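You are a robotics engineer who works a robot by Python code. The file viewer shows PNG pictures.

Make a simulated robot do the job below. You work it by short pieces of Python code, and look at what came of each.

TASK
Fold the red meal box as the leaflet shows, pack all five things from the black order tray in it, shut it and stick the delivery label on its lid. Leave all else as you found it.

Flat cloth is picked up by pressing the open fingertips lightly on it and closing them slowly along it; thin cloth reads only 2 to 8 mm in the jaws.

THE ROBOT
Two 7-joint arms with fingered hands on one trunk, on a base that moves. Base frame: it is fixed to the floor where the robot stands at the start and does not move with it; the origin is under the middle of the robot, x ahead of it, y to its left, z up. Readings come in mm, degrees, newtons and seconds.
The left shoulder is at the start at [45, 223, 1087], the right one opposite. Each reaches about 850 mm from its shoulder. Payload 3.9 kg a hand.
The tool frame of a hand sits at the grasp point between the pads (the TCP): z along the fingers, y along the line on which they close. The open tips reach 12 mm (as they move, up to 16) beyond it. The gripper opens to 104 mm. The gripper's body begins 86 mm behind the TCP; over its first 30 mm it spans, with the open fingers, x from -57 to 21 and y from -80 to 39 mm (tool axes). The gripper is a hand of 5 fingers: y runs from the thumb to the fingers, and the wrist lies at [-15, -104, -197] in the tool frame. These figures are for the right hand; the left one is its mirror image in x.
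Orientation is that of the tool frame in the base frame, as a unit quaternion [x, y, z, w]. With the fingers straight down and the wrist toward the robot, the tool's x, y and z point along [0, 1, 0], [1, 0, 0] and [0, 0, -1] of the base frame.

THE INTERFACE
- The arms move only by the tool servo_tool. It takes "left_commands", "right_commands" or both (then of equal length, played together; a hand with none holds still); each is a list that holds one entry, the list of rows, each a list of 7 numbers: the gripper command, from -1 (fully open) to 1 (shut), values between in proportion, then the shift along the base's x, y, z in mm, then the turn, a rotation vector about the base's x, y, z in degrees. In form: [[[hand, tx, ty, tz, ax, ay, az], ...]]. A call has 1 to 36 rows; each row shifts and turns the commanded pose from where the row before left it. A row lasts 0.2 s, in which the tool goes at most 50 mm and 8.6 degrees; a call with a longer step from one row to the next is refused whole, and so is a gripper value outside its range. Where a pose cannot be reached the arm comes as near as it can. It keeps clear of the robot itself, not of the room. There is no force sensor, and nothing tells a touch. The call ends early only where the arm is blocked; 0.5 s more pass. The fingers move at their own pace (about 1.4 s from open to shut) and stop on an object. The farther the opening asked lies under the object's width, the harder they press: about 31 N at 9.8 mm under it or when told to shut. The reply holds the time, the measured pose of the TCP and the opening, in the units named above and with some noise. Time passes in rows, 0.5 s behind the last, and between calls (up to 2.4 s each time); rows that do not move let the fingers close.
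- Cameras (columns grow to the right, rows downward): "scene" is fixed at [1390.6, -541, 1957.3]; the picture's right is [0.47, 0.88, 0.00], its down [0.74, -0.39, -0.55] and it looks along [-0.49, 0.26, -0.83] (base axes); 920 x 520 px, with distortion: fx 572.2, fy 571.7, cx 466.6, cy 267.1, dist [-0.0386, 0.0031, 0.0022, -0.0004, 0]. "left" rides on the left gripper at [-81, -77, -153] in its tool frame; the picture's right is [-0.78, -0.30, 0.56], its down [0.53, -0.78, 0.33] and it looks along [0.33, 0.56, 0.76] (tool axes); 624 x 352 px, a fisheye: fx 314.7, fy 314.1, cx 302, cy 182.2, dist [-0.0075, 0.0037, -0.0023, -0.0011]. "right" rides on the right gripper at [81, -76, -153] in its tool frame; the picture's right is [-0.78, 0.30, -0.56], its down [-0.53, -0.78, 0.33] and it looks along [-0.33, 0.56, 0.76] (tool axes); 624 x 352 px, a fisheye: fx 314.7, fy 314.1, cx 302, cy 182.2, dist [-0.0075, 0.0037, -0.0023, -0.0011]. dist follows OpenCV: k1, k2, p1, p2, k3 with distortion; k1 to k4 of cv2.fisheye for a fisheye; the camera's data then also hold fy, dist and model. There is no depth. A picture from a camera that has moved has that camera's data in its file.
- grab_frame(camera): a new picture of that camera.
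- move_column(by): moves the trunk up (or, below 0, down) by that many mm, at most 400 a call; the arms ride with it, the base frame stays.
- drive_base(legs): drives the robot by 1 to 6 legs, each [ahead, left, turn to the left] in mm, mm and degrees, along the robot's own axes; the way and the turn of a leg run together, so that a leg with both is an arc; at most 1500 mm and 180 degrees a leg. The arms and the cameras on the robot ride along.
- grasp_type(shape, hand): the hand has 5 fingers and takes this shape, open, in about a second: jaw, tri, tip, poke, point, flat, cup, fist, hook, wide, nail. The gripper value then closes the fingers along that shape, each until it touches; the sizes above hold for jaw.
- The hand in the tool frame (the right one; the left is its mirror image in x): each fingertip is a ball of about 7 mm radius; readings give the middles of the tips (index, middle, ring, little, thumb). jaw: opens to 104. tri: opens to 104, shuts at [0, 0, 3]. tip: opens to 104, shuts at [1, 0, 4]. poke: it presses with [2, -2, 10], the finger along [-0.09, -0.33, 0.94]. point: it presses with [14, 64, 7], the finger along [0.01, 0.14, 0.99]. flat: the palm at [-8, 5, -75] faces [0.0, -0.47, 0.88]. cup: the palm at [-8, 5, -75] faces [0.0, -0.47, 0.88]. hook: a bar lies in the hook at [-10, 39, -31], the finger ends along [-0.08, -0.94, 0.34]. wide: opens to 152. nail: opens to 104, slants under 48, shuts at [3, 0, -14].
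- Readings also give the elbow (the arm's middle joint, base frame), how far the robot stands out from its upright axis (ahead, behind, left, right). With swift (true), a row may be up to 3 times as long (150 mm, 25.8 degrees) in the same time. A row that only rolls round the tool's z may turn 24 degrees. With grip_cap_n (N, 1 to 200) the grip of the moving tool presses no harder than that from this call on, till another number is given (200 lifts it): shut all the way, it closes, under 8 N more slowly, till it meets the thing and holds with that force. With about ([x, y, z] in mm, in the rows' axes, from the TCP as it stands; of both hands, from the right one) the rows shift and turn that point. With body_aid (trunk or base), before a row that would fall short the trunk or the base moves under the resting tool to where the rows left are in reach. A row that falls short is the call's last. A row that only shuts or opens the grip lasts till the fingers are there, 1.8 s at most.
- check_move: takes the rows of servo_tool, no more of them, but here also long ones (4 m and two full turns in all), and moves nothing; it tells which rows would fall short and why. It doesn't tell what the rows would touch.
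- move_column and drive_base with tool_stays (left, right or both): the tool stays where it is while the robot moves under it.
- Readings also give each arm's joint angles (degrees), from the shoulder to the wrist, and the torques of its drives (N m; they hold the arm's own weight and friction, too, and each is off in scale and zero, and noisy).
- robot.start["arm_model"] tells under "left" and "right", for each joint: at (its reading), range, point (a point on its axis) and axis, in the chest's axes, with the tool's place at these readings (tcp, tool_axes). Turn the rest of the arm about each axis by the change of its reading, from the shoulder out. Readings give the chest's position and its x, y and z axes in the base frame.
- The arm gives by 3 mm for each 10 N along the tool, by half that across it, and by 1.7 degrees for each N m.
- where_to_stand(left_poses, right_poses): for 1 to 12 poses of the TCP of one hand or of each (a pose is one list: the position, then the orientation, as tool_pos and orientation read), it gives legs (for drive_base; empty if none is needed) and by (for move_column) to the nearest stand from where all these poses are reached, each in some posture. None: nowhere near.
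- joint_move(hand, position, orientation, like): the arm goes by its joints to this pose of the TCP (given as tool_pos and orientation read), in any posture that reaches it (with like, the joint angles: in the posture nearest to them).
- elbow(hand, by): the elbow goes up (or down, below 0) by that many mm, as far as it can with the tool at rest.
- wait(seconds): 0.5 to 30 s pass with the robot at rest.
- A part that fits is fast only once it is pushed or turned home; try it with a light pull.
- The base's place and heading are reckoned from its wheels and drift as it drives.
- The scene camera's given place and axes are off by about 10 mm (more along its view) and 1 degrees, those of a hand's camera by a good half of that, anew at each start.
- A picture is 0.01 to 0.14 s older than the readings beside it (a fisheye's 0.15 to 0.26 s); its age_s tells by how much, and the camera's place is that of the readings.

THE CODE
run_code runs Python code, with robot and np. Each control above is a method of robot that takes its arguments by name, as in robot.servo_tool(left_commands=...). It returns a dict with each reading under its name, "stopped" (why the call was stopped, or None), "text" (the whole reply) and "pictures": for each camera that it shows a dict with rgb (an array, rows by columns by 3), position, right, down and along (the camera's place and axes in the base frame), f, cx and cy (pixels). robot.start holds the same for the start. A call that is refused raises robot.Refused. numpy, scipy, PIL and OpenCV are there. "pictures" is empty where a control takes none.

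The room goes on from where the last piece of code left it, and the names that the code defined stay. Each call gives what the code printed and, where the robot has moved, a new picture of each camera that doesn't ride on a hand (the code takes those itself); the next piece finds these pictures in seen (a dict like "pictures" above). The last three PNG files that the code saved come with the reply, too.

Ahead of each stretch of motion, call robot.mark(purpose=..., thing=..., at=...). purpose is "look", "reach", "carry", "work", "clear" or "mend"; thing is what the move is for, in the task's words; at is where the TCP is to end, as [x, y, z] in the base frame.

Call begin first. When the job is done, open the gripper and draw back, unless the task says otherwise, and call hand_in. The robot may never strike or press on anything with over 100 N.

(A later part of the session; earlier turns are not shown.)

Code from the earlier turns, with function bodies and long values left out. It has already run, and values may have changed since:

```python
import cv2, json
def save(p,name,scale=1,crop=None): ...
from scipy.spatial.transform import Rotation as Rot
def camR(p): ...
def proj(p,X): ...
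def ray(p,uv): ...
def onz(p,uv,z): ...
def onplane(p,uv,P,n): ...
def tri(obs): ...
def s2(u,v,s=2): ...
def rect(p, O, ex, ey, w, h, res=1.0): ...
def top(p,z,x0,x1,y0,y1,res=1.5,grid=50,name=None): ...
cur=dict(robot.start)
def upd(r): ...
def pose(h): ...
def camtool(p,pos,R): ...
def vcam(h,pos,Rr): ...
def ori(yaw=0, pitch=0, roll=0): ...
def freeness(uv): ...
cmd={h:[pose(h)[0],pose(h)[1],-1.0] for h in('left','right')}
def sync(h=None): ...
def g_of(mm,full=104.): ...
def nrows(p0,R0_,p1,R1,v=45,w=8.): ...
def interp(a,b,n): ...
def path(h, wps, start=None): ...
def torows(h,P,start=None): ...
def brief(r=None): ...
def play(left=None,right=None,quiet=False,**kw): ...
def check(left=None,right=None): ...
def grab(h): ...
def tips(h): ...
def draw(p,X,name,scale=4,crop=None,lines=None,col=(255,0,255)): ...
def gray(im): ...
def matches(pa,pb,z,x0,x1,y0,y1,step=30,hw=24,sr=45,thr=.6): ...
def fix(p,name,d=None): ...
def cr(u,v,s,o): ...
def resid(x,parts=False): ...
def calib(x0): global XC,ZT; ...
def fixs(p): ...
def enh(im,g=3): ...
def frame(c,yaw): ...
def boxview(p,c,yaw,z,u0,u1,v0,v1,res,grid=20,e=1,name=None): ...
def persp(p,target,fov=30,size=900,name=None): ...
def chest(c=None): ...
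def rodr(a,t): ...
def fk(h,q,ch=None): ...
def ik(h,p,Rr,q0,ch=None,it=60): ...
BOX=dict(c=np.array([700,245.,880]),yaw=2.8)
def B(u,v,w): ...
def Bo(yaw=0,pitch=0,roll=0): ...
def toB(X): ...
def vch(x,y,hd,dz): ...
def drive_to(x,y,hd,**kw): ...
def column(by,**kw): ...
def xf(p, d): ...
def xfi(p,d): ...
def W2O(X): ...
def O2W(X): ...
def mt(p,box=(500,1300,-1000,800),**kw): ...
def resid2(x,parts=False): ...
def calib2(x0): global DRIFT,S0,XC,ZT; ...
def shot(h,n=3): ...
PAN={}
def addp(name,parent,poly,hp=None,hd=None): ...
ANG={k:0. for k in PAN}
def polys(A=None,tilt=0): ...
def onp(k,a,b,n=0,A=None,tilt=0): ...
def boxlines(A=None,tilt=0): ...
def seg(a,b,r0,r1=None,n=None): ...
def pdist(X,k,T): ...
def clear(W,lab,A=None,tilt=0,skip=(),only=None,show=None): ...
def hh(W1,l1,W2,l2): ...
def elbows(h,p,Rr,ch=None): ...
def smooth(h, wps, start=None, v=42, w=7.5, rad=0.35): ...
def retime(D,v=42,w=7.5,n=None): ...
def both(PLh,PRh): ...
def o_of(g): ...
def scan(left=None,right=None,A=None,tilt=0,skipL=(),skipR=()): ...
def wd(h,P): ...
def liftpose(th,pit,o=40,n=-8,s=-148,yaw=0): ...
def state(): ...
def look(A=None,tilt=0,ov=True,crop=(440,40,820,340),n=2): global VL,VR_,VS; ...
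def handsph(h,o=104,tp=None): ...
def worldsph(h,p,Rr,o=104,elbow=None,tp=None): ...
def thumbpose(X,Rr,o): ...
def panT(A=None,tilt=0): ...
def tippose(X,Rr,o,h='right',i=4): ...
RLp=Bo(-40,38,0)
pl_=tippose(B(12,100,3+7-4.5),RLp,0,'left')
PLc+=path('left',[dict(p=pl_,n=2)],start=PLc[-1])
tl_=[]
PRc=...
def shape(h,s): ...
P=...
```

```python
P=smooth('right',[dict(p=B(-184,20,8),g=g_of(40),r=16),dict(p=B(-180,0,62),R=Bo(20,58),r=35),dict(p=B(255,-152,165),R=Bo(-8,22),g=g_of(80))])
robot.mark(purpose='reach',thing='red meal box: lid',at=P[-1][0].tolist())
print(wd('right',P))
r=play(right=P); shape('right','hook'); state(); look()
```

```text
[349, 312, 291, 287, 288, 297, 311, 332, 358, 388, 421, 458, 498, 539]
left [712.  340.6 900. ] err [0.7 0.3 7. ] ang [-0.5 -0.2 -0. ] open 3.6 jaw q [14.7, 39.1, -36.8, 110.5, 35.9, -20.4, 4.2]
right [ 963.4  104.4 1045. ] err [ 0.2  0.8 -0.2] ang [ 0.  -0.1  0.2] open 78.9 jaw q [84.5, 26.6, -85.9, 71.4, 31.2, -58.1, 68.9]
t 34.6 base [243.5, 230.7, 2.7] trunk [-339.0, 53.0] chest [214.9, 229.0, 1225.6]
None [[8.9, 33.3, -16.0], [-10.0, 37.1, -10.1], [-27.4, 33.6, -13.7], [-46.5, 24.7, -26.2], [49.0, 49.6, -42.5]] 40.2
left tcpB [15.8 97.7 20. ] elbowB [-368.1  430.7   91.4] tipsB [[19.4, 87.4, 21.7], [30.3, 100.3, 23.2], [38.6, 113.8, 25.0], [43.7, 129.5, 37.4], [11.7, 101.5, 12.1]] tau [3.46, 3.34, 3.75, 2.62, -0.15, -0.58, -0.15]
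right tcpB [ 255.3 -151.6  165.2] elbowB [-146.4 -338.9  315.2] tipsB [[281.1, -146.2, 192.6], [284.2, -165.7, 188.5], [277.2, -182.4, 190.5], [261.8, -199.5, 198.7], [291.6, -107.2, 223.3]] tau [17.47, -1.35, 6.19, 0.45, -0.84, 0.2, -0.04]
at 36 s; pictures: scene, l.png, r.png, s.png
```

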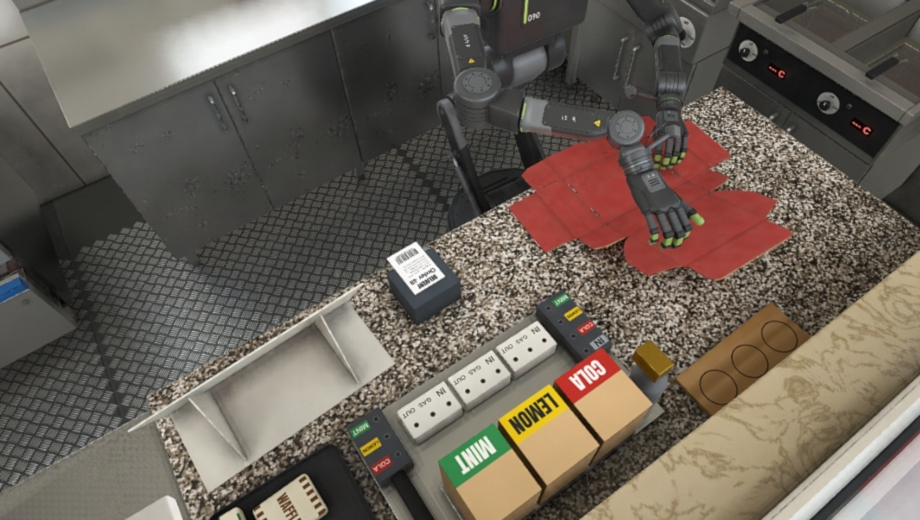

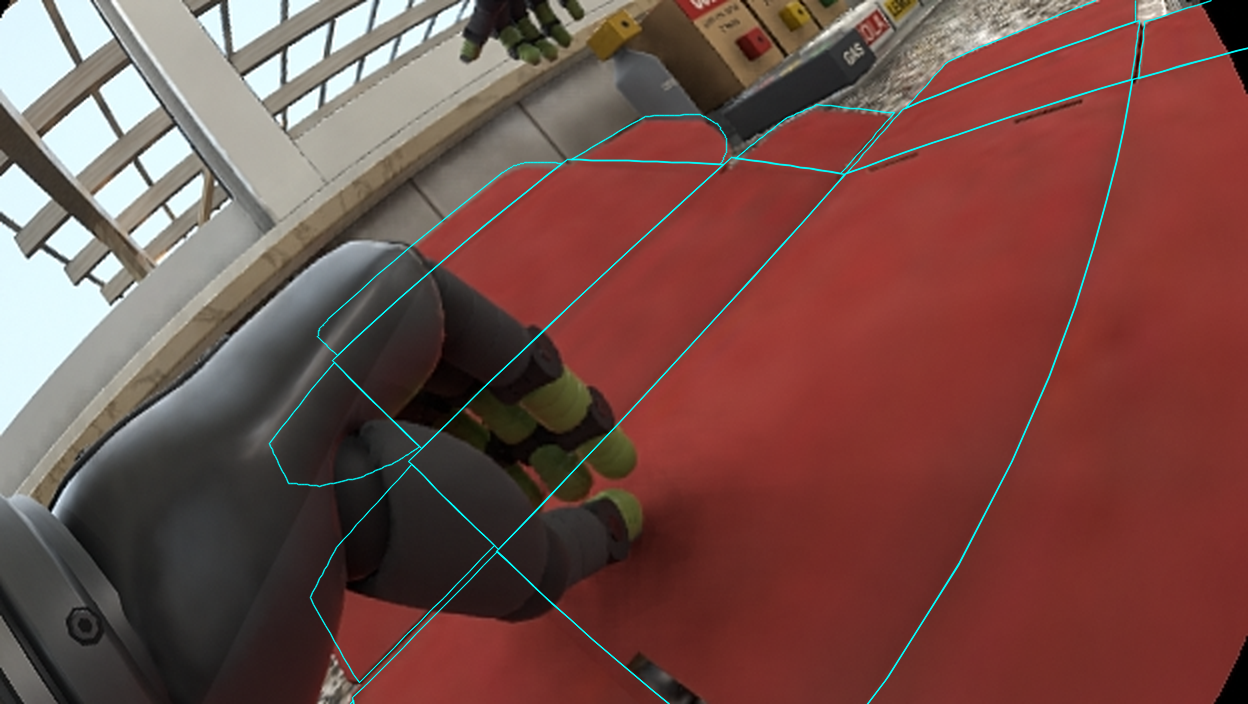

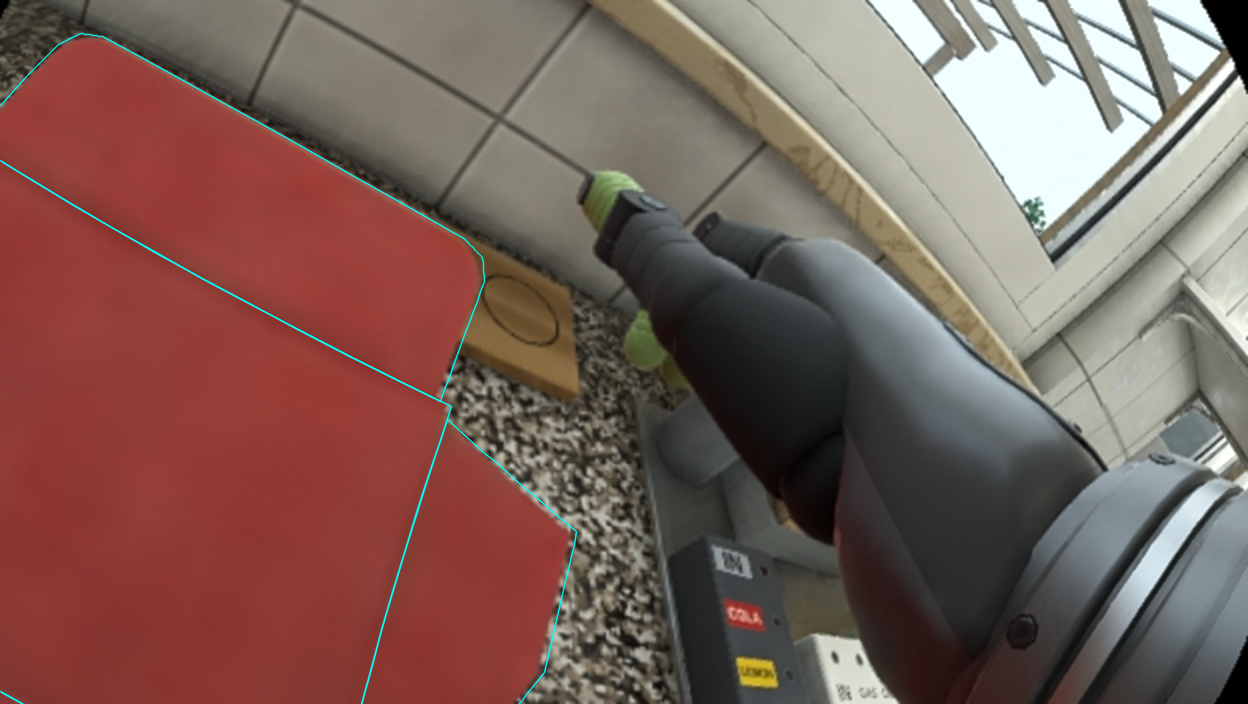

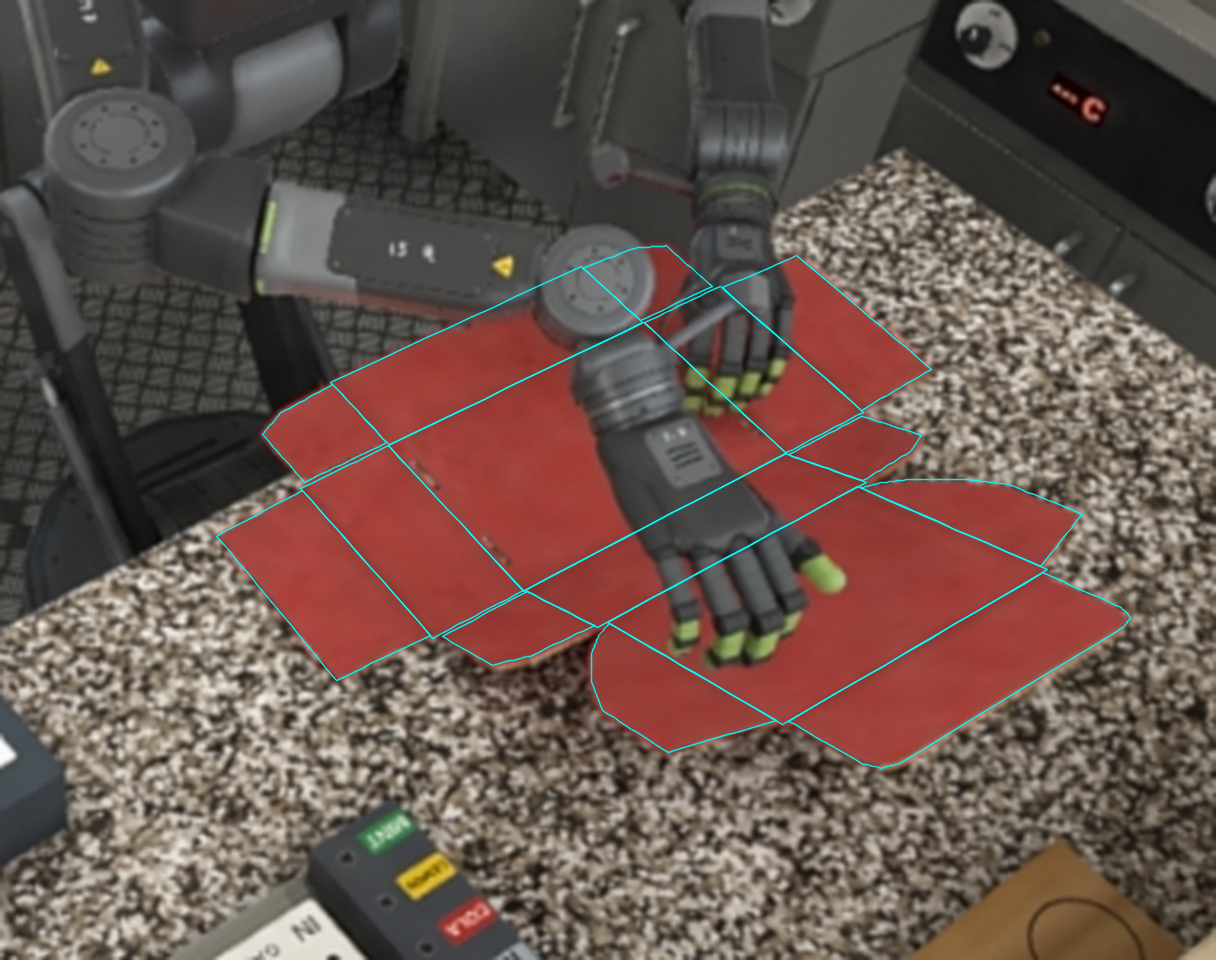

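```python
def Rbox():
    C,U,V=frame(BOX['c'],BOX['yaw']); return Rot.from_matrix(np.array([U,V,[0,0,1]]).T)
def sideR(ph,tau=0,dip=0):
    a=np.radians(ph); x=np.array([np.cos(a),0,np.sin(a)]); y=np.array([np.sin(a),0,-np.cos(a)]); z=np.array([0,1.,0])
    return Rbox()*Rot.from_matrix(np.array([x,y,z]).T)*Rot.from_euler('y',tau,degrees=True)*Rot.from_euler('x',-dip,degrees=True)
def lidpose(back,lid,ph,tau,dip,s=130,v=-140,n=-9.5):
    Rr=sideR(ph,tau,dip); return [tippose(onp('lid',86.5+s,v,n,dict(back=back,lid=lid)),Rr,104,'right',1),Rr,-1.]
for tau,dip,s,v in[(12,0,130,-142),(18,0,130,-142),(12,-6,130,-138),(18,-6,132,-138),(18,-6,126,-134),(24,-6,132,-138)]:
    b=lidpose(27,-4.3,25,tau,dip,s,v,-12); W,lab=worldsph('right',b[0],b[1],104); b2=lidpose(27,-4.3,25,tau,dip,s,v-62,-13)
    print(tau,dip,s,v,wd('right',[b,b2]),clear(W,lab,show=5),'low',round((toB(W[:,:3])[:,2]-W[:,3]).min()))
```

```text
12 0 130 -142 [586, 603] [(3.2, 'f0', 'dustR'), (3.6, 'f3', 'beR'), (3.7, 'tip0', 'dustR'), (4.1, 'f1', 'dustR'), (4.3, 'tip1', 'dustR')] low 22
18 0 130 -142 [571, 587] [(-4.3, 'f3', 'beR'), (3.2, 'f0', 'dustR'), (3.7, 'tip0', 'dustR'), (4.1, 'f1', 'dustR'), (4.3, 'tip1', 'dustR')] low 20
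12 -6 130 -138 [601, 619] [(3.4, 'f3', 'beR'), (3.8, 'tip0', 'dustR'), (4.0, 'f0', 'dustR'), (4.3, 'tip1', 'dustR'), (4.8, 'f1', 'dustR')] low 16
18 -6 132 -138 [586, 604] [(-3.6, 'f3', 'beR'), (3.8, 'tip0', 'dustR'), (3.9, 'palm', 'beR'), (4.1, 'f0', 'dustR'), (4.3, 'tip1', 'dustR')] low 14
18 -6 126 -134 [581, 598] [(-8.3, 'f3', 'beR'), (1.8, 'palm', 'beR'), (3.8, 'tip0', 'dustR'), (4.1, 'f0', 'dustR'), (4.2, 'tip1', 'dustR')] low 12
24 -6 132 -138 [570, 587] [(-8.5, 'f3', 'beR'), (0.8, 'palm', 'beR'), (3.8, 'tip0', 'dustR'), (4.0, 'f2', 'beR'), (4.1, 'f0', 'dustR')] low 12
at 36 s; pictures: none, as the robot has not moved
```

```python
ANG['lid']=-4.3
b_in=lidpose(27,-4.3,25,12,0,132,-142,-12.5); b_pre=lidpose(27,-4.3,25,12,0,132,-208,-14)
mid=interp(cmd['right'],b_pre,10)[6]
Pa=smooth('right',[dict(p=b_pre[0]+B(0,-18,42)-B(0,0,0),R=interp(cmd['right'],b_pre,10)[7][1],r=30),dict(p=b_pre[0],R=b_pre[1],r=8),dict(p=b_in[0],R=b_in[1])])
scan(right=Pa); print(wd('right',Pa))
phs=np.linspace(27,122,16); AA=[dict(back=f,lid=np.interp(f,[27,65,122],[-4,8,11]),dustR=np.interp(f,[27,65],[0,10])) for f in phs]
Pb=[lidpose(a['back'],a['lid'],np.interp(a['back'],[27,60,122],[25,63,100]),np.interp(a['back'],[27,80],[12,8]),0,130,-140,np.interp(a['back'],[27,65],[-8.5,-5.5])) for a in AA]
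for a,b in zip(AA,Pb):
    W,lab=worldsph('right',b[0],b[1],104); WL,lL=worldsph('left',*pose('left'),3,cur['left_elbow'])
    print(round(a['back']),toB(b[0]).round(),clear(W,lab,a,show=3),'low',round((toB(W[:,:3])[:,2]-W[:,3]).min()),clear(WL,lL,a,skip=['base','sideL','inL']))
print(wd('right',Pb)); print(check(right=Pa+Pb).split('\n')[0])
```

```text
0 r [250, -158, 163] (74.1, 'tip1', 'dustR') tab 138 hh (277.5, 'f0', 'cam')
1 r [246, -164, 162] (67.9, 'tip1', 'dustR') tab 141 hh (286.5, 'f0', 'tip4')
2 r [241, -170, 160] (61.3, 'tip1', 'dustR') tab 144 hh (286.9, 'f0', 'tip4')
3 r [237, -176, 159] (54.6, 'tip1', 'dustR') tab 146 hh (288.2, 'f0', 'tip4')
4 r [232, -182, 157] (49.2, 'tip1', 'dustR') tab 136 hh (290.5, 'f0', 'tip4')
5 r [228, -188, 156] (45.8, 'tip1', 'dustR') tab 127 hh (293.7, 'f0', 'tip4')
6 r [223, -194, 154] (44.7, 'tip1', 'dustR') tab 119 hh (297.8, 'f0', 'tip4')
7 r [219, -200, 153] (44.2, 'tip0', 'dustR') tab 110 hh (302.8, 'f0', 'tip4')
8 r [214, -206, 151] (44.4, 'tip0', 'dustR') tab 102 hh (308.6, 'f0', 'tip4')
9 r [210, -212, 150] (45.0, 'tip0', 'dustR') tab 95 hh (315.0, 'f0', 'tip4')
10 r [206, -218, 147] (44.9, 'tip0', 'dustR') tab 87 hh (321.3, 'f0', 'tip4')
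11 r [202, -222, 144] (43.3, 'tip1', 'dustR') tab 80 hh (327.3, 'f0', 'tip4')
12 r [199, -225, 140] (39.9, 'tip1', 'dustR') tab 70 hh (332.3, 'f0', 'tip4')
13 r [196, -226, 133] (34.2, 'tip1', 'dustR') tab 60 hh (335.6, 'f0', 'tip4')
14 r [195, -223, 123] (26.1, 'tip0', 'dustR') tab 47 hh (335.2, 'f0', 'tip4')
15 r [195, -217, 110] (17.5, 'tip0', 'dustR') tab 32 hh (332.9, 'f0', 'tip4')
16 r [195, -190, 103] (4.8, 'tip0', 'dustR') tab 23 hh (308.1, 'f0', 'tip2')
17 r [195, -148, 104] (3.4, 'f0', 'dustR') tab 24 hh (274.0, 'f0', 'tip2')
[540, 542, 545, 549, 553, 557, 562, 567, 572, 576, 581, 585, 590, 594, 599, 604, 599, 588]
27 [ 191. -146.  107.] [(-0.6, 'f0', 'dustR'), (-0.1, 'tip0', 'dustR'), (0.3, 'f1', 'dustR')] low 26 (45.5, 'tip2', 'back')
33 [ 177. -146.  120.] [(0.0, 'f0', 'dustR'), (0.3, 'tip0', 'dustR'), (0.5, 'f1', 'dustR')] low 35 (45.5, 'tip2', 'back')
40 [ 161. -146.  131.] [(0.5, 'tip1', 'dustR'), (0.6, 'f0', 'dustR'), (0.7, 'f1', 'dustR')] low 45 (45.5, 'tip2', 'back')
46 [ 145. -146.  139.] [(0.5, 'tip1', 'dustR'), (0.8, 'f1', 'dustR'), (1.0, 'f2', 'dustR')] low 53 (45.5, 'tip2', 'back')
52 [ 127. -146.  146.] [(0.4, 'tip1', 'dustR'), (0.9, 'f2', 'dustR'), (0.9, 'tip2', 'dustR')] low 60 (45.5, 'tip2', 'back')
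59 [ 108. -146.  149.] [(0.4, 'tip1', 'dustR'), (0.6, 'tip2', 'dustR'), (0.8, 'f2', 'dustR')] low 67 (45.5, 'tip2', 'back')
65 [  91. -146.  153.] [(-0.5, 'tip2', 'dustR'), (-0.2, 'f2', 'dustR'), (0.4, 'tip1', 'dustR')] low 73 (45.4, 'tip2', 'back')
71 [  75. -146.  155.] [(-1.4, 'tip2', 'dustR'), (-1.1, 'f2', 'dustR'), (0.2, 'tip3', 'dustR')] low 77 (43.6, 'tip3', 'back')
78 [  59. -146.  156.] [(-2.2, 'tip2', 'dustR'), (-2.0, 'f2', 'dustR'), (-0.5, 'tip3', 'dustR')] low 80 (41.1, 'tip3', 'back')
84 [  43. -145.  154.] [(-3.0, 'tip2', 'dustR'), (-2.8, 'f2', 'dustR'), (-1.0, 'tip3', 'dustR')] low 80 (38.1, 'tip3', 'back')
90 [  27. -145.  151.] [(-3.9, 'tip2', 'dustR'), (-3.7, 'f2', 'dustR'), (-1.3, 'tip3', 'dustR')] low 77 (34.3, 'f3', 'back')
97 [  11. -145.  146.] [(-4.7, 'tip2', 'dustR'), (-4.6, 'f2', 'dustR'), (-1.2, 'tip3', 'dustR')] low 71 (26.4, 'f3', 'dustL')
103 [  -4. -145.  139.] [(-5.5, 'f2', 'dustR'), (-5.5, 'tip2', 'dustR'), (-0.7, 'tip3', 'dustR')] low 58 (16.5, 'f3', 'dustL')
109 [ -19. -145.  131.] [(-6.3, 'f2', 'dustR'), (-6.3, 'tip2', 'dustR'), (-0.0, 'tip3', 'dustR')] low 42 (6.5, 'f3', 'dustL')
116 [ -33. -145.  121.] [(-7.1, 'f2', 'dustR'), (-7.1, 'tip2', 'dustR'), (0.4, 'tip1', 'dustR')] low 26 (-3.6, 'f3', 'dustL')
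122 [ -46. -145.  110.] [(-7.9, 'f2', 'dustR'), (-7.9, 'tip2', 'dustR'), (0.4, 'tip1', 'dustR')] low 8 (-11.2, 'palm', 'dustL')
[584, 564, 545, 527, 511, 497, 483, 472, 461, 452, 445, 440, 438, 437, 440, 445]
every row is in reach
at 36 s; pictures: scene
```

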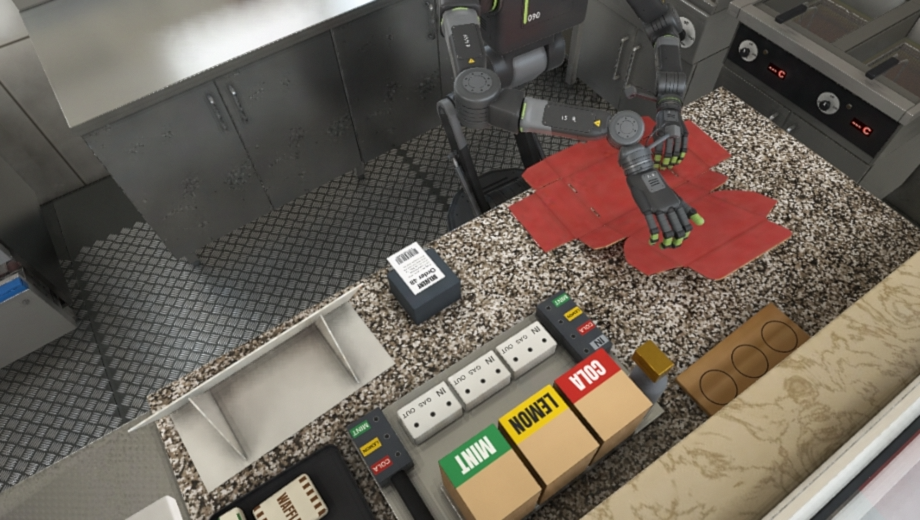

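```python
Pa=smooth('right',[dict(p=b_pre[0]+B(0,-14,38)-B(0,0,0),R=interp(cmd['right'],b_pre,20)[16][1],r=25),dict(p=b_pre[0]+B(0,-6,0)-B(0,0,0),R=b_pre[1],r=10),dict(p=b_in[0],R=b_in[1])],v=36,w=8.3)
Pb=[lidpose(a['back'],a['lid'],np.interp(a['back'],[27,60,122],[25,63,97]),np.interp(a['back'],[27,60,122],[12,10,-2]),0,130,-140,np.interp(a['back'],[27,65,122],[-8.5,-5.5,-10])) for a in AA]
th0=cmd['left'][0]+cmd['left'][1].apply([0,-9.5,3])
RLq=Bo(-5,42,0); bL=[th0-RLq.apply([0,-9.5,3]),RLq,cmd['left'][2]]
PLd=[[th0-b[1].apply([0,-9.5,3]),b[1],b[2]] for b in interp(cmd['left'],bL,10)]
for a,b in list(zip(AA,Pb))[8:]:
    W,lab=worldsph('right',b[0],b[1],104); WL,lL=worldsph('left',bL[0]+[0,0,6],bL[1],3)
    print(round(a['back']),toB(b[0]).round(),clear(W,lab,a,show=3),'low',round((toB(W[:,:3])[:,2]-W[:,3]).min()),clear(WL,lL,a,skip=['base','sideL','inL']))
print(clear(WL,lL,show=4))
scan(right=Pa[-6:]);print(len(Pa),check(left=PLd,right=Pa+Pb).split('\n')[0])
```

```text
78 [  60. -145.  157.] [(-1.4, 'tip2', 'dustR'), (-1.1, 'f2', 'dustR'), (-0.3, 'tip3', 'dustR')] low 82 (29.6, 'thumb', 'front')
84 [  45. -145.  156.] [(-1.7, 'tip2', 'dustR'), (-1.5, 'f2', 'dustR'), (-0.9, 'tip3', 'dustR')] low 85 (29.6, 'thumb', 'front')
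90 [  29. -145.  153.] [(-2.1, 'tip2', 'dustR'), (-1.8, 'f2', 'dustR'), (-1.3, 'tip3', 'dustR')] low 85 (29.6, 'thumb', 'front')
97 [  14. -145.  149.] [(-2.4, 'tip2', 'dustR'), (-2.1, 'f2', 'dustR'), (-1.4, 'tip3', 'dustR')] low 83 (29.6, 'thumb', 'front')
103 [  -1. -144.  143.] [(-2.7, 'tip2', 'dustR'), (-2.3, 'f2', 'dustR'), (-1.6, 'tip3', 'dustR')] low 80 (29.6, 'thumb', 'front')
109 [ -16. -144.  136.] [(-2.9, 'tip2', 'dustR'), (-2.5, 'f2', 'dustR'), (-1.7, 'tip3', 'dustR')] low 76 (25.2, 'f1', 'lid')
116 [ -29. -144.  127.] [(-3.2, 'tip2', 'dustR'), (-2.7, 'f2', 'dustR'), (-1.9, 'tip3', 'dustR')] low 66 (14.8, 'f1', 'lid')
122 [ -42. -144.  117.] [(-3.4, 'tip2', 'dustR'), (-2.8, 'f2', 'dustR'), (-2.1, 'tip3', 'dustR')] low 54 (4.0, 'f2', 'dustL')
[(1.1, 'tip4', 'base'), (2.4, 'thumb', 'base'), (12.4, 'tip0', 'base'), (12.4, 'tip1', 'base')]
0 r [200, -221, 139] (35.7, 'tip1', 'dustR') tab 70 hh (330.6, 'f0', 'tip4')
1 r [197, -224, 133] (31.8, 'tip1', 'dustR') tab 60 hh (336.2, 'f0', 'tip4')
2 r [195, -224, 122] (26.3, 'tip0', 'dustR') tab 46 hh (338.3, 'f0', 'tip4')
3 r [195, -218, 105] (19.0, 'tip0', 'dustR') tab 25 hh (333.2, 'f0', 'tip2')
4 r [195, -183, 103] (4.1, 'f0', 'dustR') tab 23 hh (302.7, 'f0', 'tip2')
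5 r [195, -148, 104] (3.4, 'f0', 'dustR') tab 24 hh (274.0, 'f0', 'tip2')
17 every row is in reach
at 36 s; pictures: scene
```

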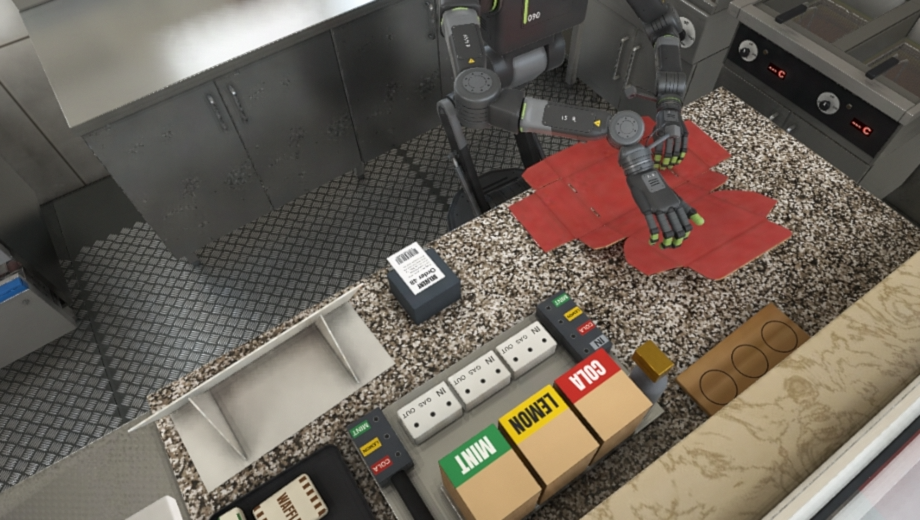

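```python
shape('right','jaw')
Pa=smooth('right',[dict(p=b_pre[0]+B(0,-12,34)-B(0,0,0),R=interp(cmd['right'],b_pre,20)[17][1],r=25),dict(p=b_pre[0]+B(0,-2,0)-B(0,0,0),R=b_pre[1])],v=36,w=8.3)
r=play(left=PLd,right=Pa); state(); look()
```

```text
None [[5.6, 56.8, 3.2], [-11.0, 55.7, 3.2], [-26.5, 58.1, -0.1], [-44.5, 52.3, -16.2], [7.0, -53.7, 3.3]] 94.7
left [709.7 344.5 900.7] err [-2.1  1.   7.3] ang [-0.2 -0.5 -0.2] open 2.4 jaw q [-8.2, -3.7, -16.2, 116.1, -22.9, -30.2, 16.2]
right [906.7  38.1 984.5] err [0.1 1.6 1.5] ang [-0.1 -0.1 -0.3] open 103.9 jaw q [58.9, 33.5, -45.2, 41.8, 114.2, -64.9, 71.8]
t 41.3 base [243.5, 230.7, 2.7] trunk [-339.0, 53.0] chest [213.9, 227.8, 1223.9]
left tcpB [ 14.1 101.4  20.5] elbowB [-479.3  205.1   18.3] tipsB [[22.7, 95.0, 22.9], [24.2, 111.8, 24.4], [23.2, 127.7, 26.0], [17.6, 143.6, 38.0], [9.1, 102.1, 12.2]] tau [1.37, -2.65, 1.54, 3.26, -0.37, -0.39, -0.17]
right tcpB [ 195.3 -214.6  104.3] elbowB [-202.4 -380.   211. ] tipsB [[225.7, -212.7, 54.5], [212.0, -208.4, 46.7], [197.4, -208.1, 39.8], [178.0, -224.7, 33.2], [169.9, -212.6, 159.1]] tau [16.42, 1.6, 4.22, 3.27, 0.71, 0.07, -0.07]
at 41 s; pictures: scene, l.png, r.png, s.png
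```

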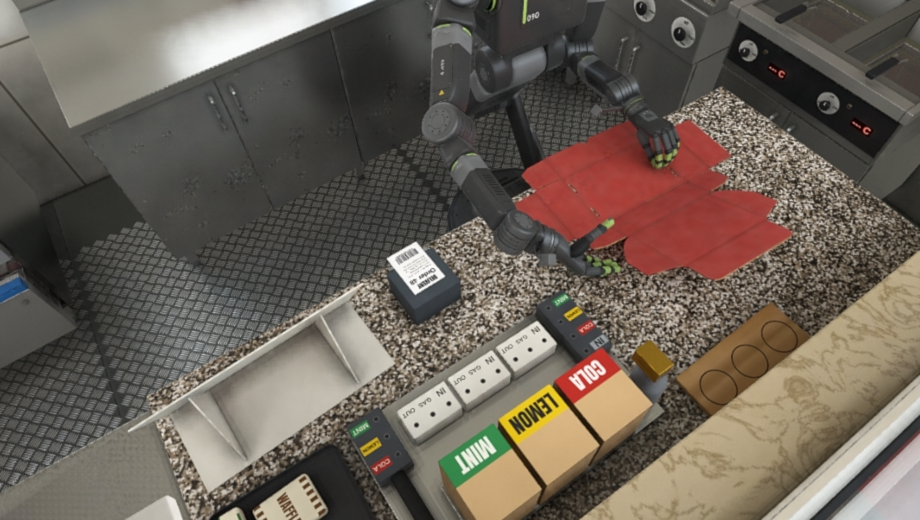

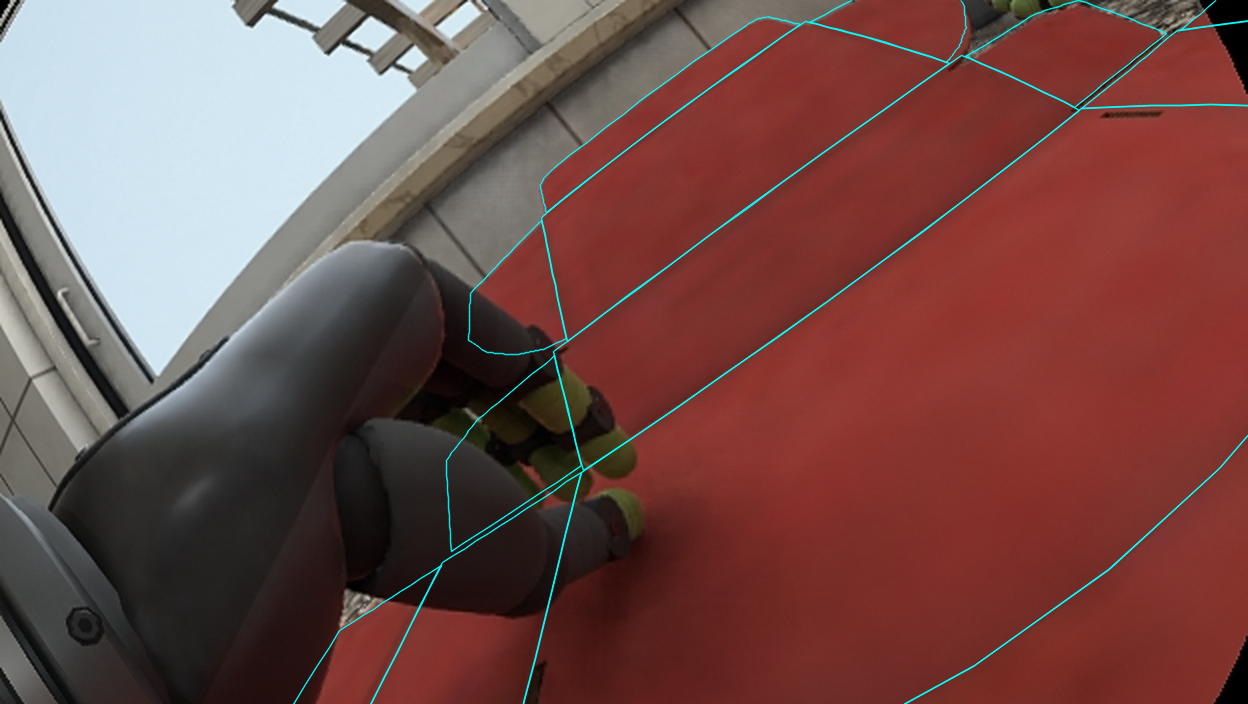

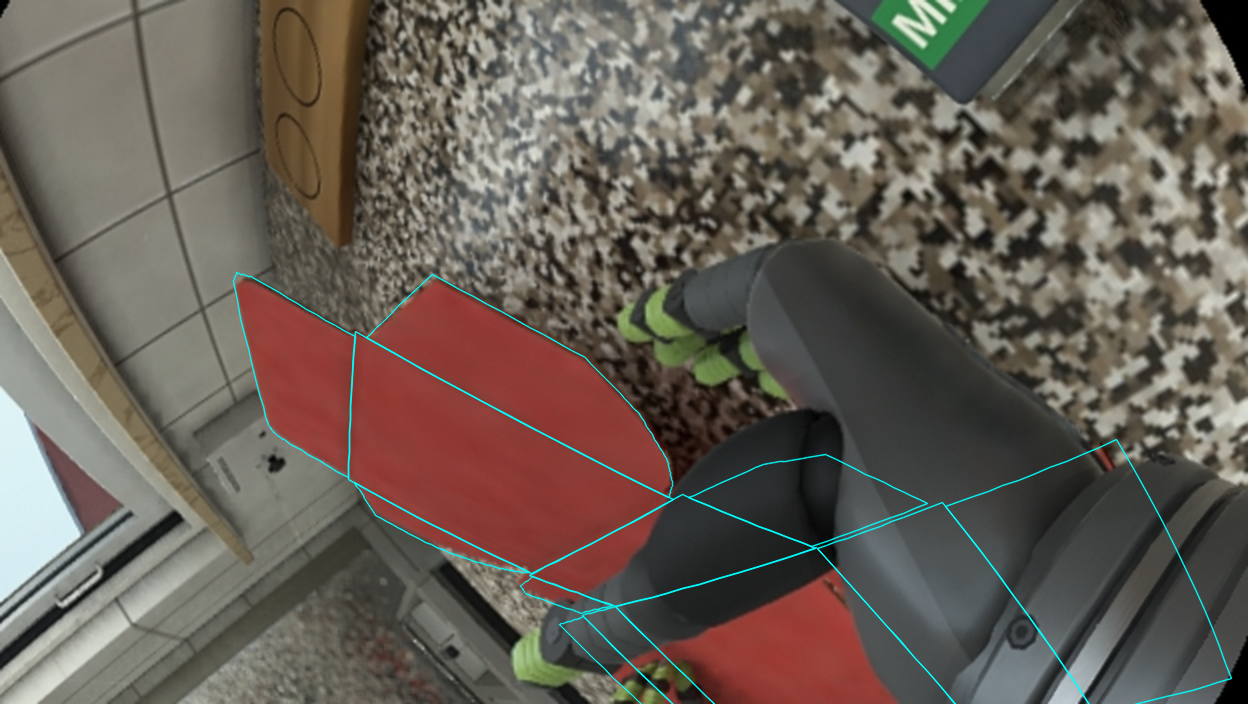

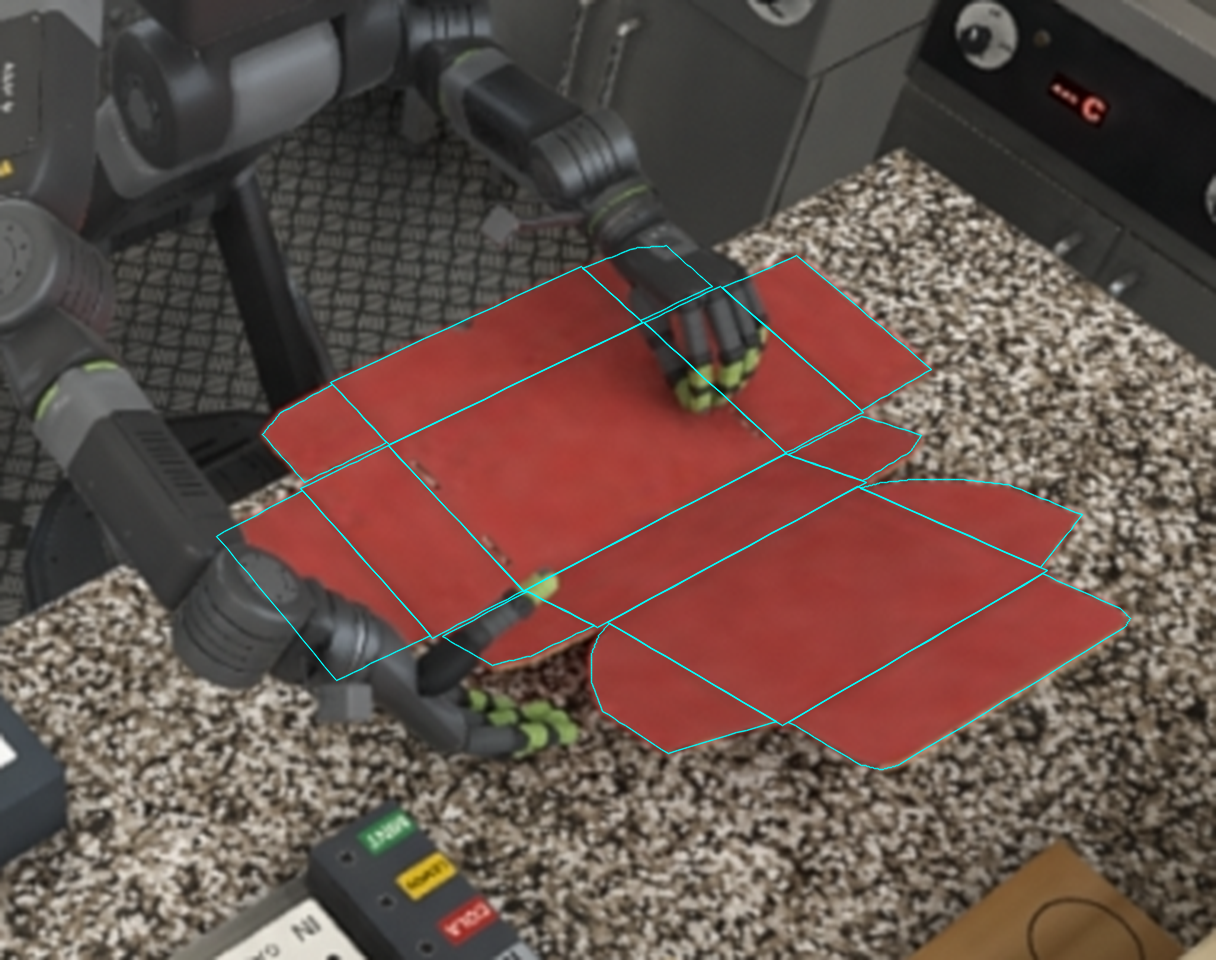

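```python
P=path('right',[dict(p=b_in[0],R=b_in[1],n=3)]); P+=retime([P[-1]]+Pb,v=22,w=7)
print(len(P),check(right=P).split('\n')[0])
robot.mark(purpose='work',thing='red meal box: raise the back wall',at=P[-1][0].tolist())
r=play(right=P); state(); look(AA[-1])
```

```text
16 every row is in reach
left [709.8 344.6 900.4] err [-2.   1.1  7. ] ang [ 0.1 -0.5 -0.1] open 1.7 jaw q [-8.2, -3.6, -16.2, 116.1, -22.9, -30.2, 16.1]
right [666.4  98.7 996.3] err [ 0.6  1.7 -0.7] ang [ 0.2  0.  -0.3] open 103.0 jaw q [-2.1, 35.9, -6.5, 106.0, 121.6, -38.2, 0.5]
t 45.8 base [243.5, 230.7, 2.7] trunk [-339.0, 53.0] chest [213.0, 227.9, 1223.0]
left tcpB [ 14.2 101.5  20.2] elbowB [-476.4  207.4   17.3] tipsB [[22.9, 95.1, 22.6], [24.3, 111.9, 24.1], [23.2, 127.8, 25.8], [17.6, 143.6, 37.9], [9.2, 102.2, 11.9]] tau [1.39, -2.96, -0.66, 3.2, 0.32, -0.35, -0.1]
right tcpB [ -41.6 -141.9  116.1] elbowB [-440.5 -401.    76.5] tipsB [[12.2, -137.8, 128.9], [18.4, -138.3, 112.9], [20.4, -141.9, 97.2], [20.1, -163.0, 81.3], [-99.7, -139.7, 109.0]] tau [4.32, 4.21, 3.3, 5.22, 0.54, -0.41, -0.25]
at 46 s; pictures: scene, l.png, r.png, s.png
```

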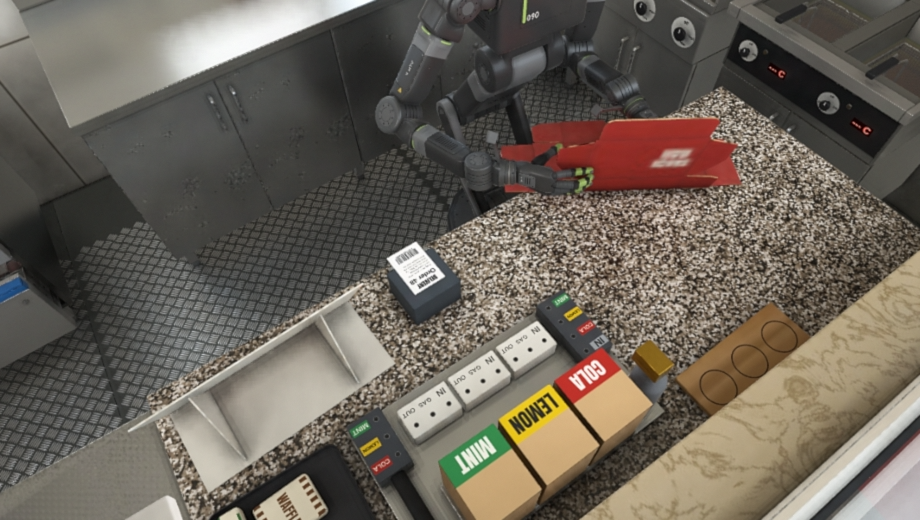

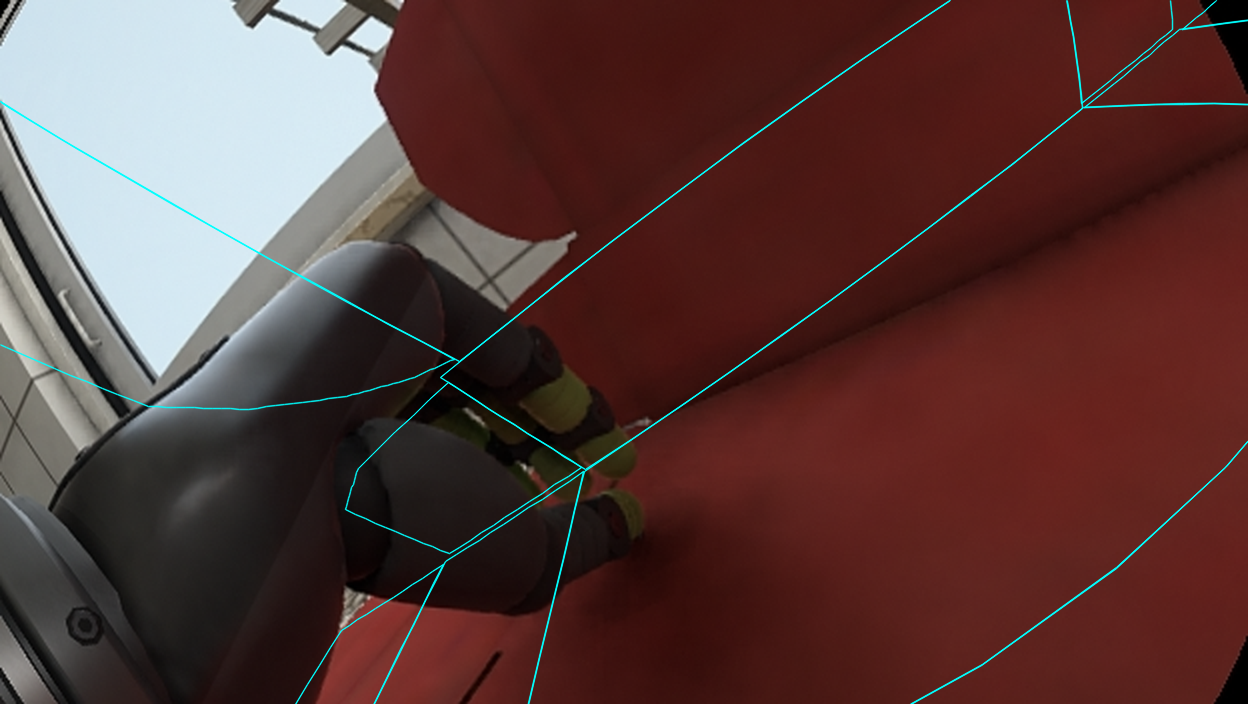

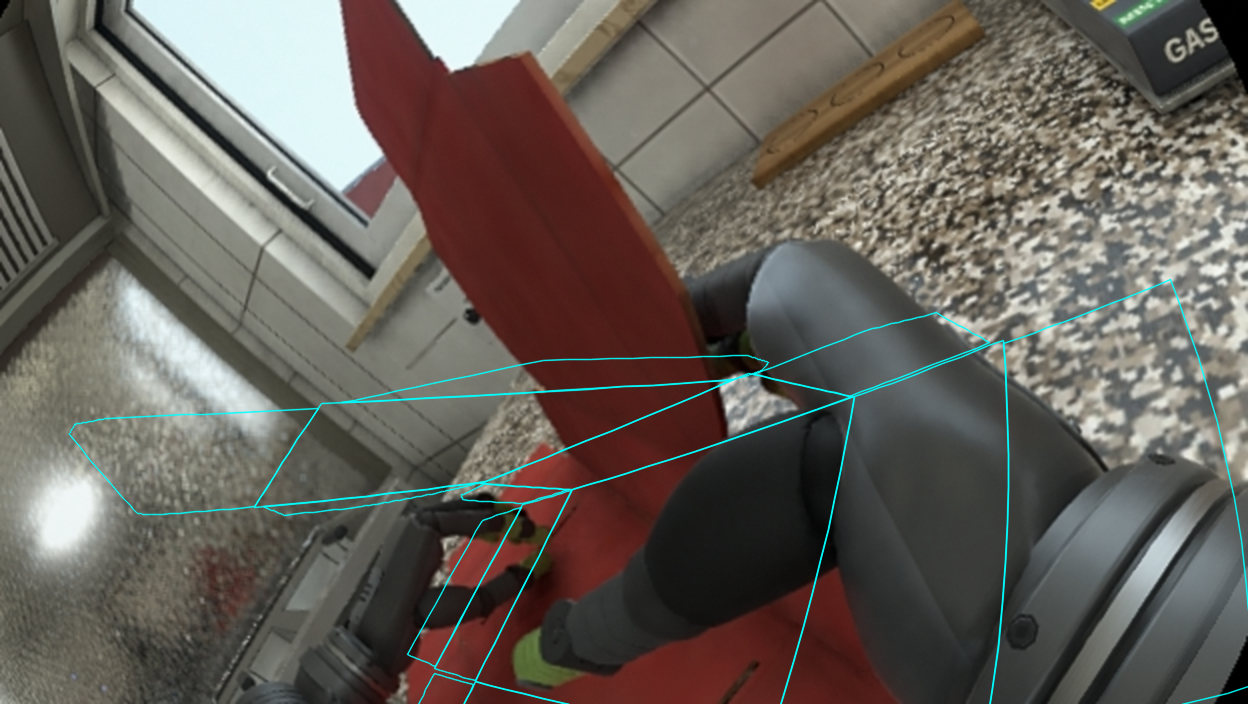

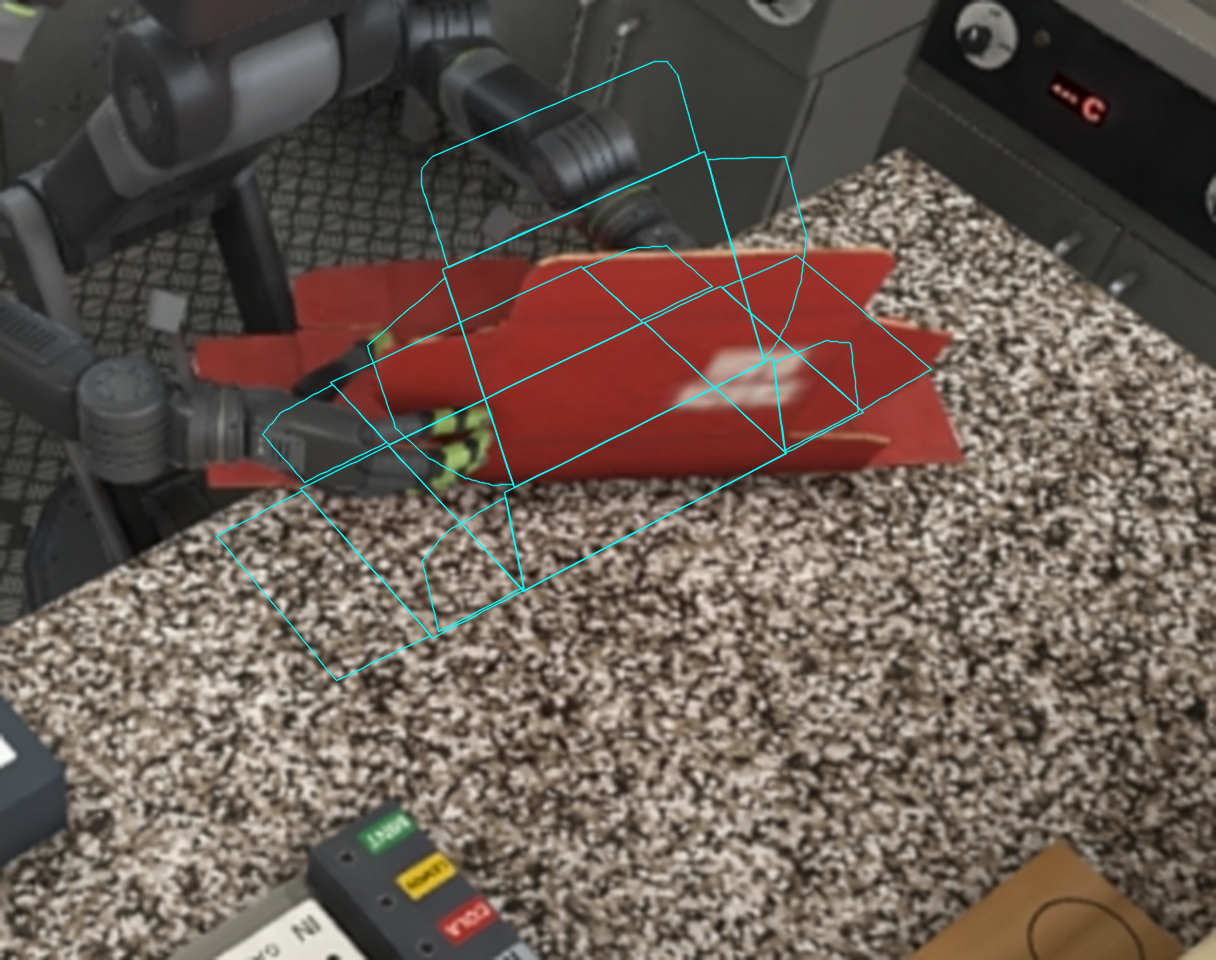

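```python
from scipy.optimize import minimize
def redmask(p):
    im=np.array(p['rgb'],np.float32); Rr,G,Bc=im[...,0],im[...,1],im[...,2]
    x=(Rr-(G+Bc)/2)/(Rr+G+Bc+12); return np.clip((x-.12)/.1,0,1)
def robotmask(p,grow=6):
    m=np.zeros(p['rgb'].shape[:2],np.uint8)
    for h in('left','right'):
        W,lab=worldsph(h,*pose(h),elbow=cur[h+'_elbow'],tp=np.array(cur[h+'_fingertips'])*([-1,1,1] if h=='left' else 1))
        W=np.r_[W,seg(cur[h+'_elbow'],fk(h,cur[h+'_joint angles'])[2][1],62)]
        d=np.linalg.norm(W[:,:3]-p['position'],axis=1); ok=((W[:,:3]-p['position'])@p['along']>10)&(d>W[:,3]+grow+3)
        for w,u,dd in zip(W[ok],proj(p,W[ok,:3]),d[ok]):
            if np.abs(u).max()<3000: cv2.circle(m,(int(u[0]),int(u[1])),int(np.arcsin((w[3]+grow)/dd)*p['f']*1.1+1),1,-1)
    if p['model']=='fisheye':
        yy,xx=np.mgrid[:352,:624]; m[np.hypot(xx-302,yy-182)>335]=1
    return m
def render(p,A=None,tilt=0,ss=2):
    H,Wd=p['rgb'].shape[:2]; m=np.zeros((H*ss,Wd*ss),np.uint8); T=panT(A,tilt)
    for k in PAN:
        P=PAN[k]['poly']; Q=np.roll(P,-1,0); n=5 if p['model']=='fisheye' else 1
        pts=np.concatenate([P[i]+(Q[i]-P[i])*np.arange(n)[:,None]/n for i in range(len(P))])
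        for dz in(-1.3,1.3):
            X=(pts+[0,0,dz])@T[k][0].T+T[k][1]
            if p['model']=='fisheye':
                c=(X-p['position'])@camR(p).T; r=np.hypot(c[:,0],c[:,1]); th=np.arctan2(r,c[:,2])
                if th.min()>1.25 or th.max()>2.3: continue
                td=np.where(th<1.2,th*(1-.0075*th**2+.0037*th**4-.0023*th**6-.0011*th**8),th-.015)
                uv=np.c_[p['f']*c[:,0]/r*td+p['cx'],p['fy']*c[:,1]/r*td+p['cy']]
            else: uv=proj(p,X)
            cv2.fillPoly(m,[np.round(((uv+.5)*ss-.5)*16).astype(np.int32)],255,cv2.LINE_8,4)
    return cv2.resize(m,(Wd,H),interpolation=cv2.INTER_AREA).astype(np.float32)/255
def fitbox(keys,views=None,posefit=True,tilt=0,steps=(6,3,1.5,.7,.35),verbose=True,prior=.0):
    views=views or [VS,VL,VR_]
    D=[(p,redmask(p),1.-robotmask(p),(3. if p['model']!='fisheye' else 1.)) for p in views]
    c0=BOX['c'].copy(); y0=BOX['yaw']; a0=np.array([ANG[k] for k in keys],float)
    def setx(x):
        BOX['c']=c0+[x[0],x[1],0]; BOX['yaw']=y0+x[2]*.4
        for k,v,a in zip(keys,x[3:],a0): ANG[k]=float(a+v*(.5 if k in('back','lid') else 1.2))
    def cost(x):
        setx(x); return sum(w*float((np.abs(render(p,tilt=tilt)-m)*ok).sum()) for p,m,ok,w in D)+prior*float((x[3:]**2).sum())
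    n=3+len(keys); x=np.zeros(n); f=cost(x); idx=list(range(0 if posefit else 3,n)); dirs=[np.eye(n)[i] for i in idx]
    if 'back' in keys and 'lid' in keys:
        d=np.zeros(n); d[3+keys.index('back')]=2; d[3+keys.index('lid')]=-3; dirs.append(d)
    for st in steps:
        for rep in range(6):
            xs=x.copy()
            for d in dirs:
                for sg in(1,-1):
                    mv=False
                    while True:
                        f2=cost(x+sg*st*d)
                        if f2<f-.5: x=x+sg*st*d; f=f2; mv=True
                        else: break
                    if mv: break
            if np.allclose(xs,x): break
            f2=cost(2*x-xs)
            if f2<f: x=2*x-xs; f=f2
    setx(x)
    if verbose: print('cost',round(f),'c',BOX['c'],'yaw',round(BOX['yaw'],1),{k:round(ANG[k],1) for k in keys})
def redraw(A=None,tilt=0,crop=(440,40,820,340)):
    ln=boxlines(A,tilt); draw(VL,None,'l.png',2,lines=ln); draw(VR_,None,'r.png',2,lines=ln); draw(VS,None,'s.png',3.2,crop,lines=ln)
BOX0=dict(c=BOX['c'].copy(),yaw=BOX['yaw'])
piv=B(10,102,0); BOX['c']=piv+Rot.from_euler('z',27,degrees=True).apply(BOX['c']-piv); BOX['yaw']+=27
ANG.update(back=70,lid=8,dustR=10)
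import time; t0=time.time()
for sgn in(1,-1):
    BOX['c']=piv+Rot.from_euler('z',27*sgn,degrees=True).apply(BOX0['c']-piv); BOX['yaw']=BOX0['yaw']+27*sgn
    print(sgn,np.abs(render(VS)-redmask(VS)).sum())
fitbox(['back','lid','dustR','tuck']); print(time.time()-t0); redraw()
```

```text
1 26224.89
-1 14510.117
cost 36968 c [649.6 262.6 880.2] yaw -25.9 {'back': 72.2, 'lid': 1.4, 'dustR': 7.4, 'tuck': 1.8}
6.028653860092163
at 46 s; pictures: l.png, r.png, s.png
```

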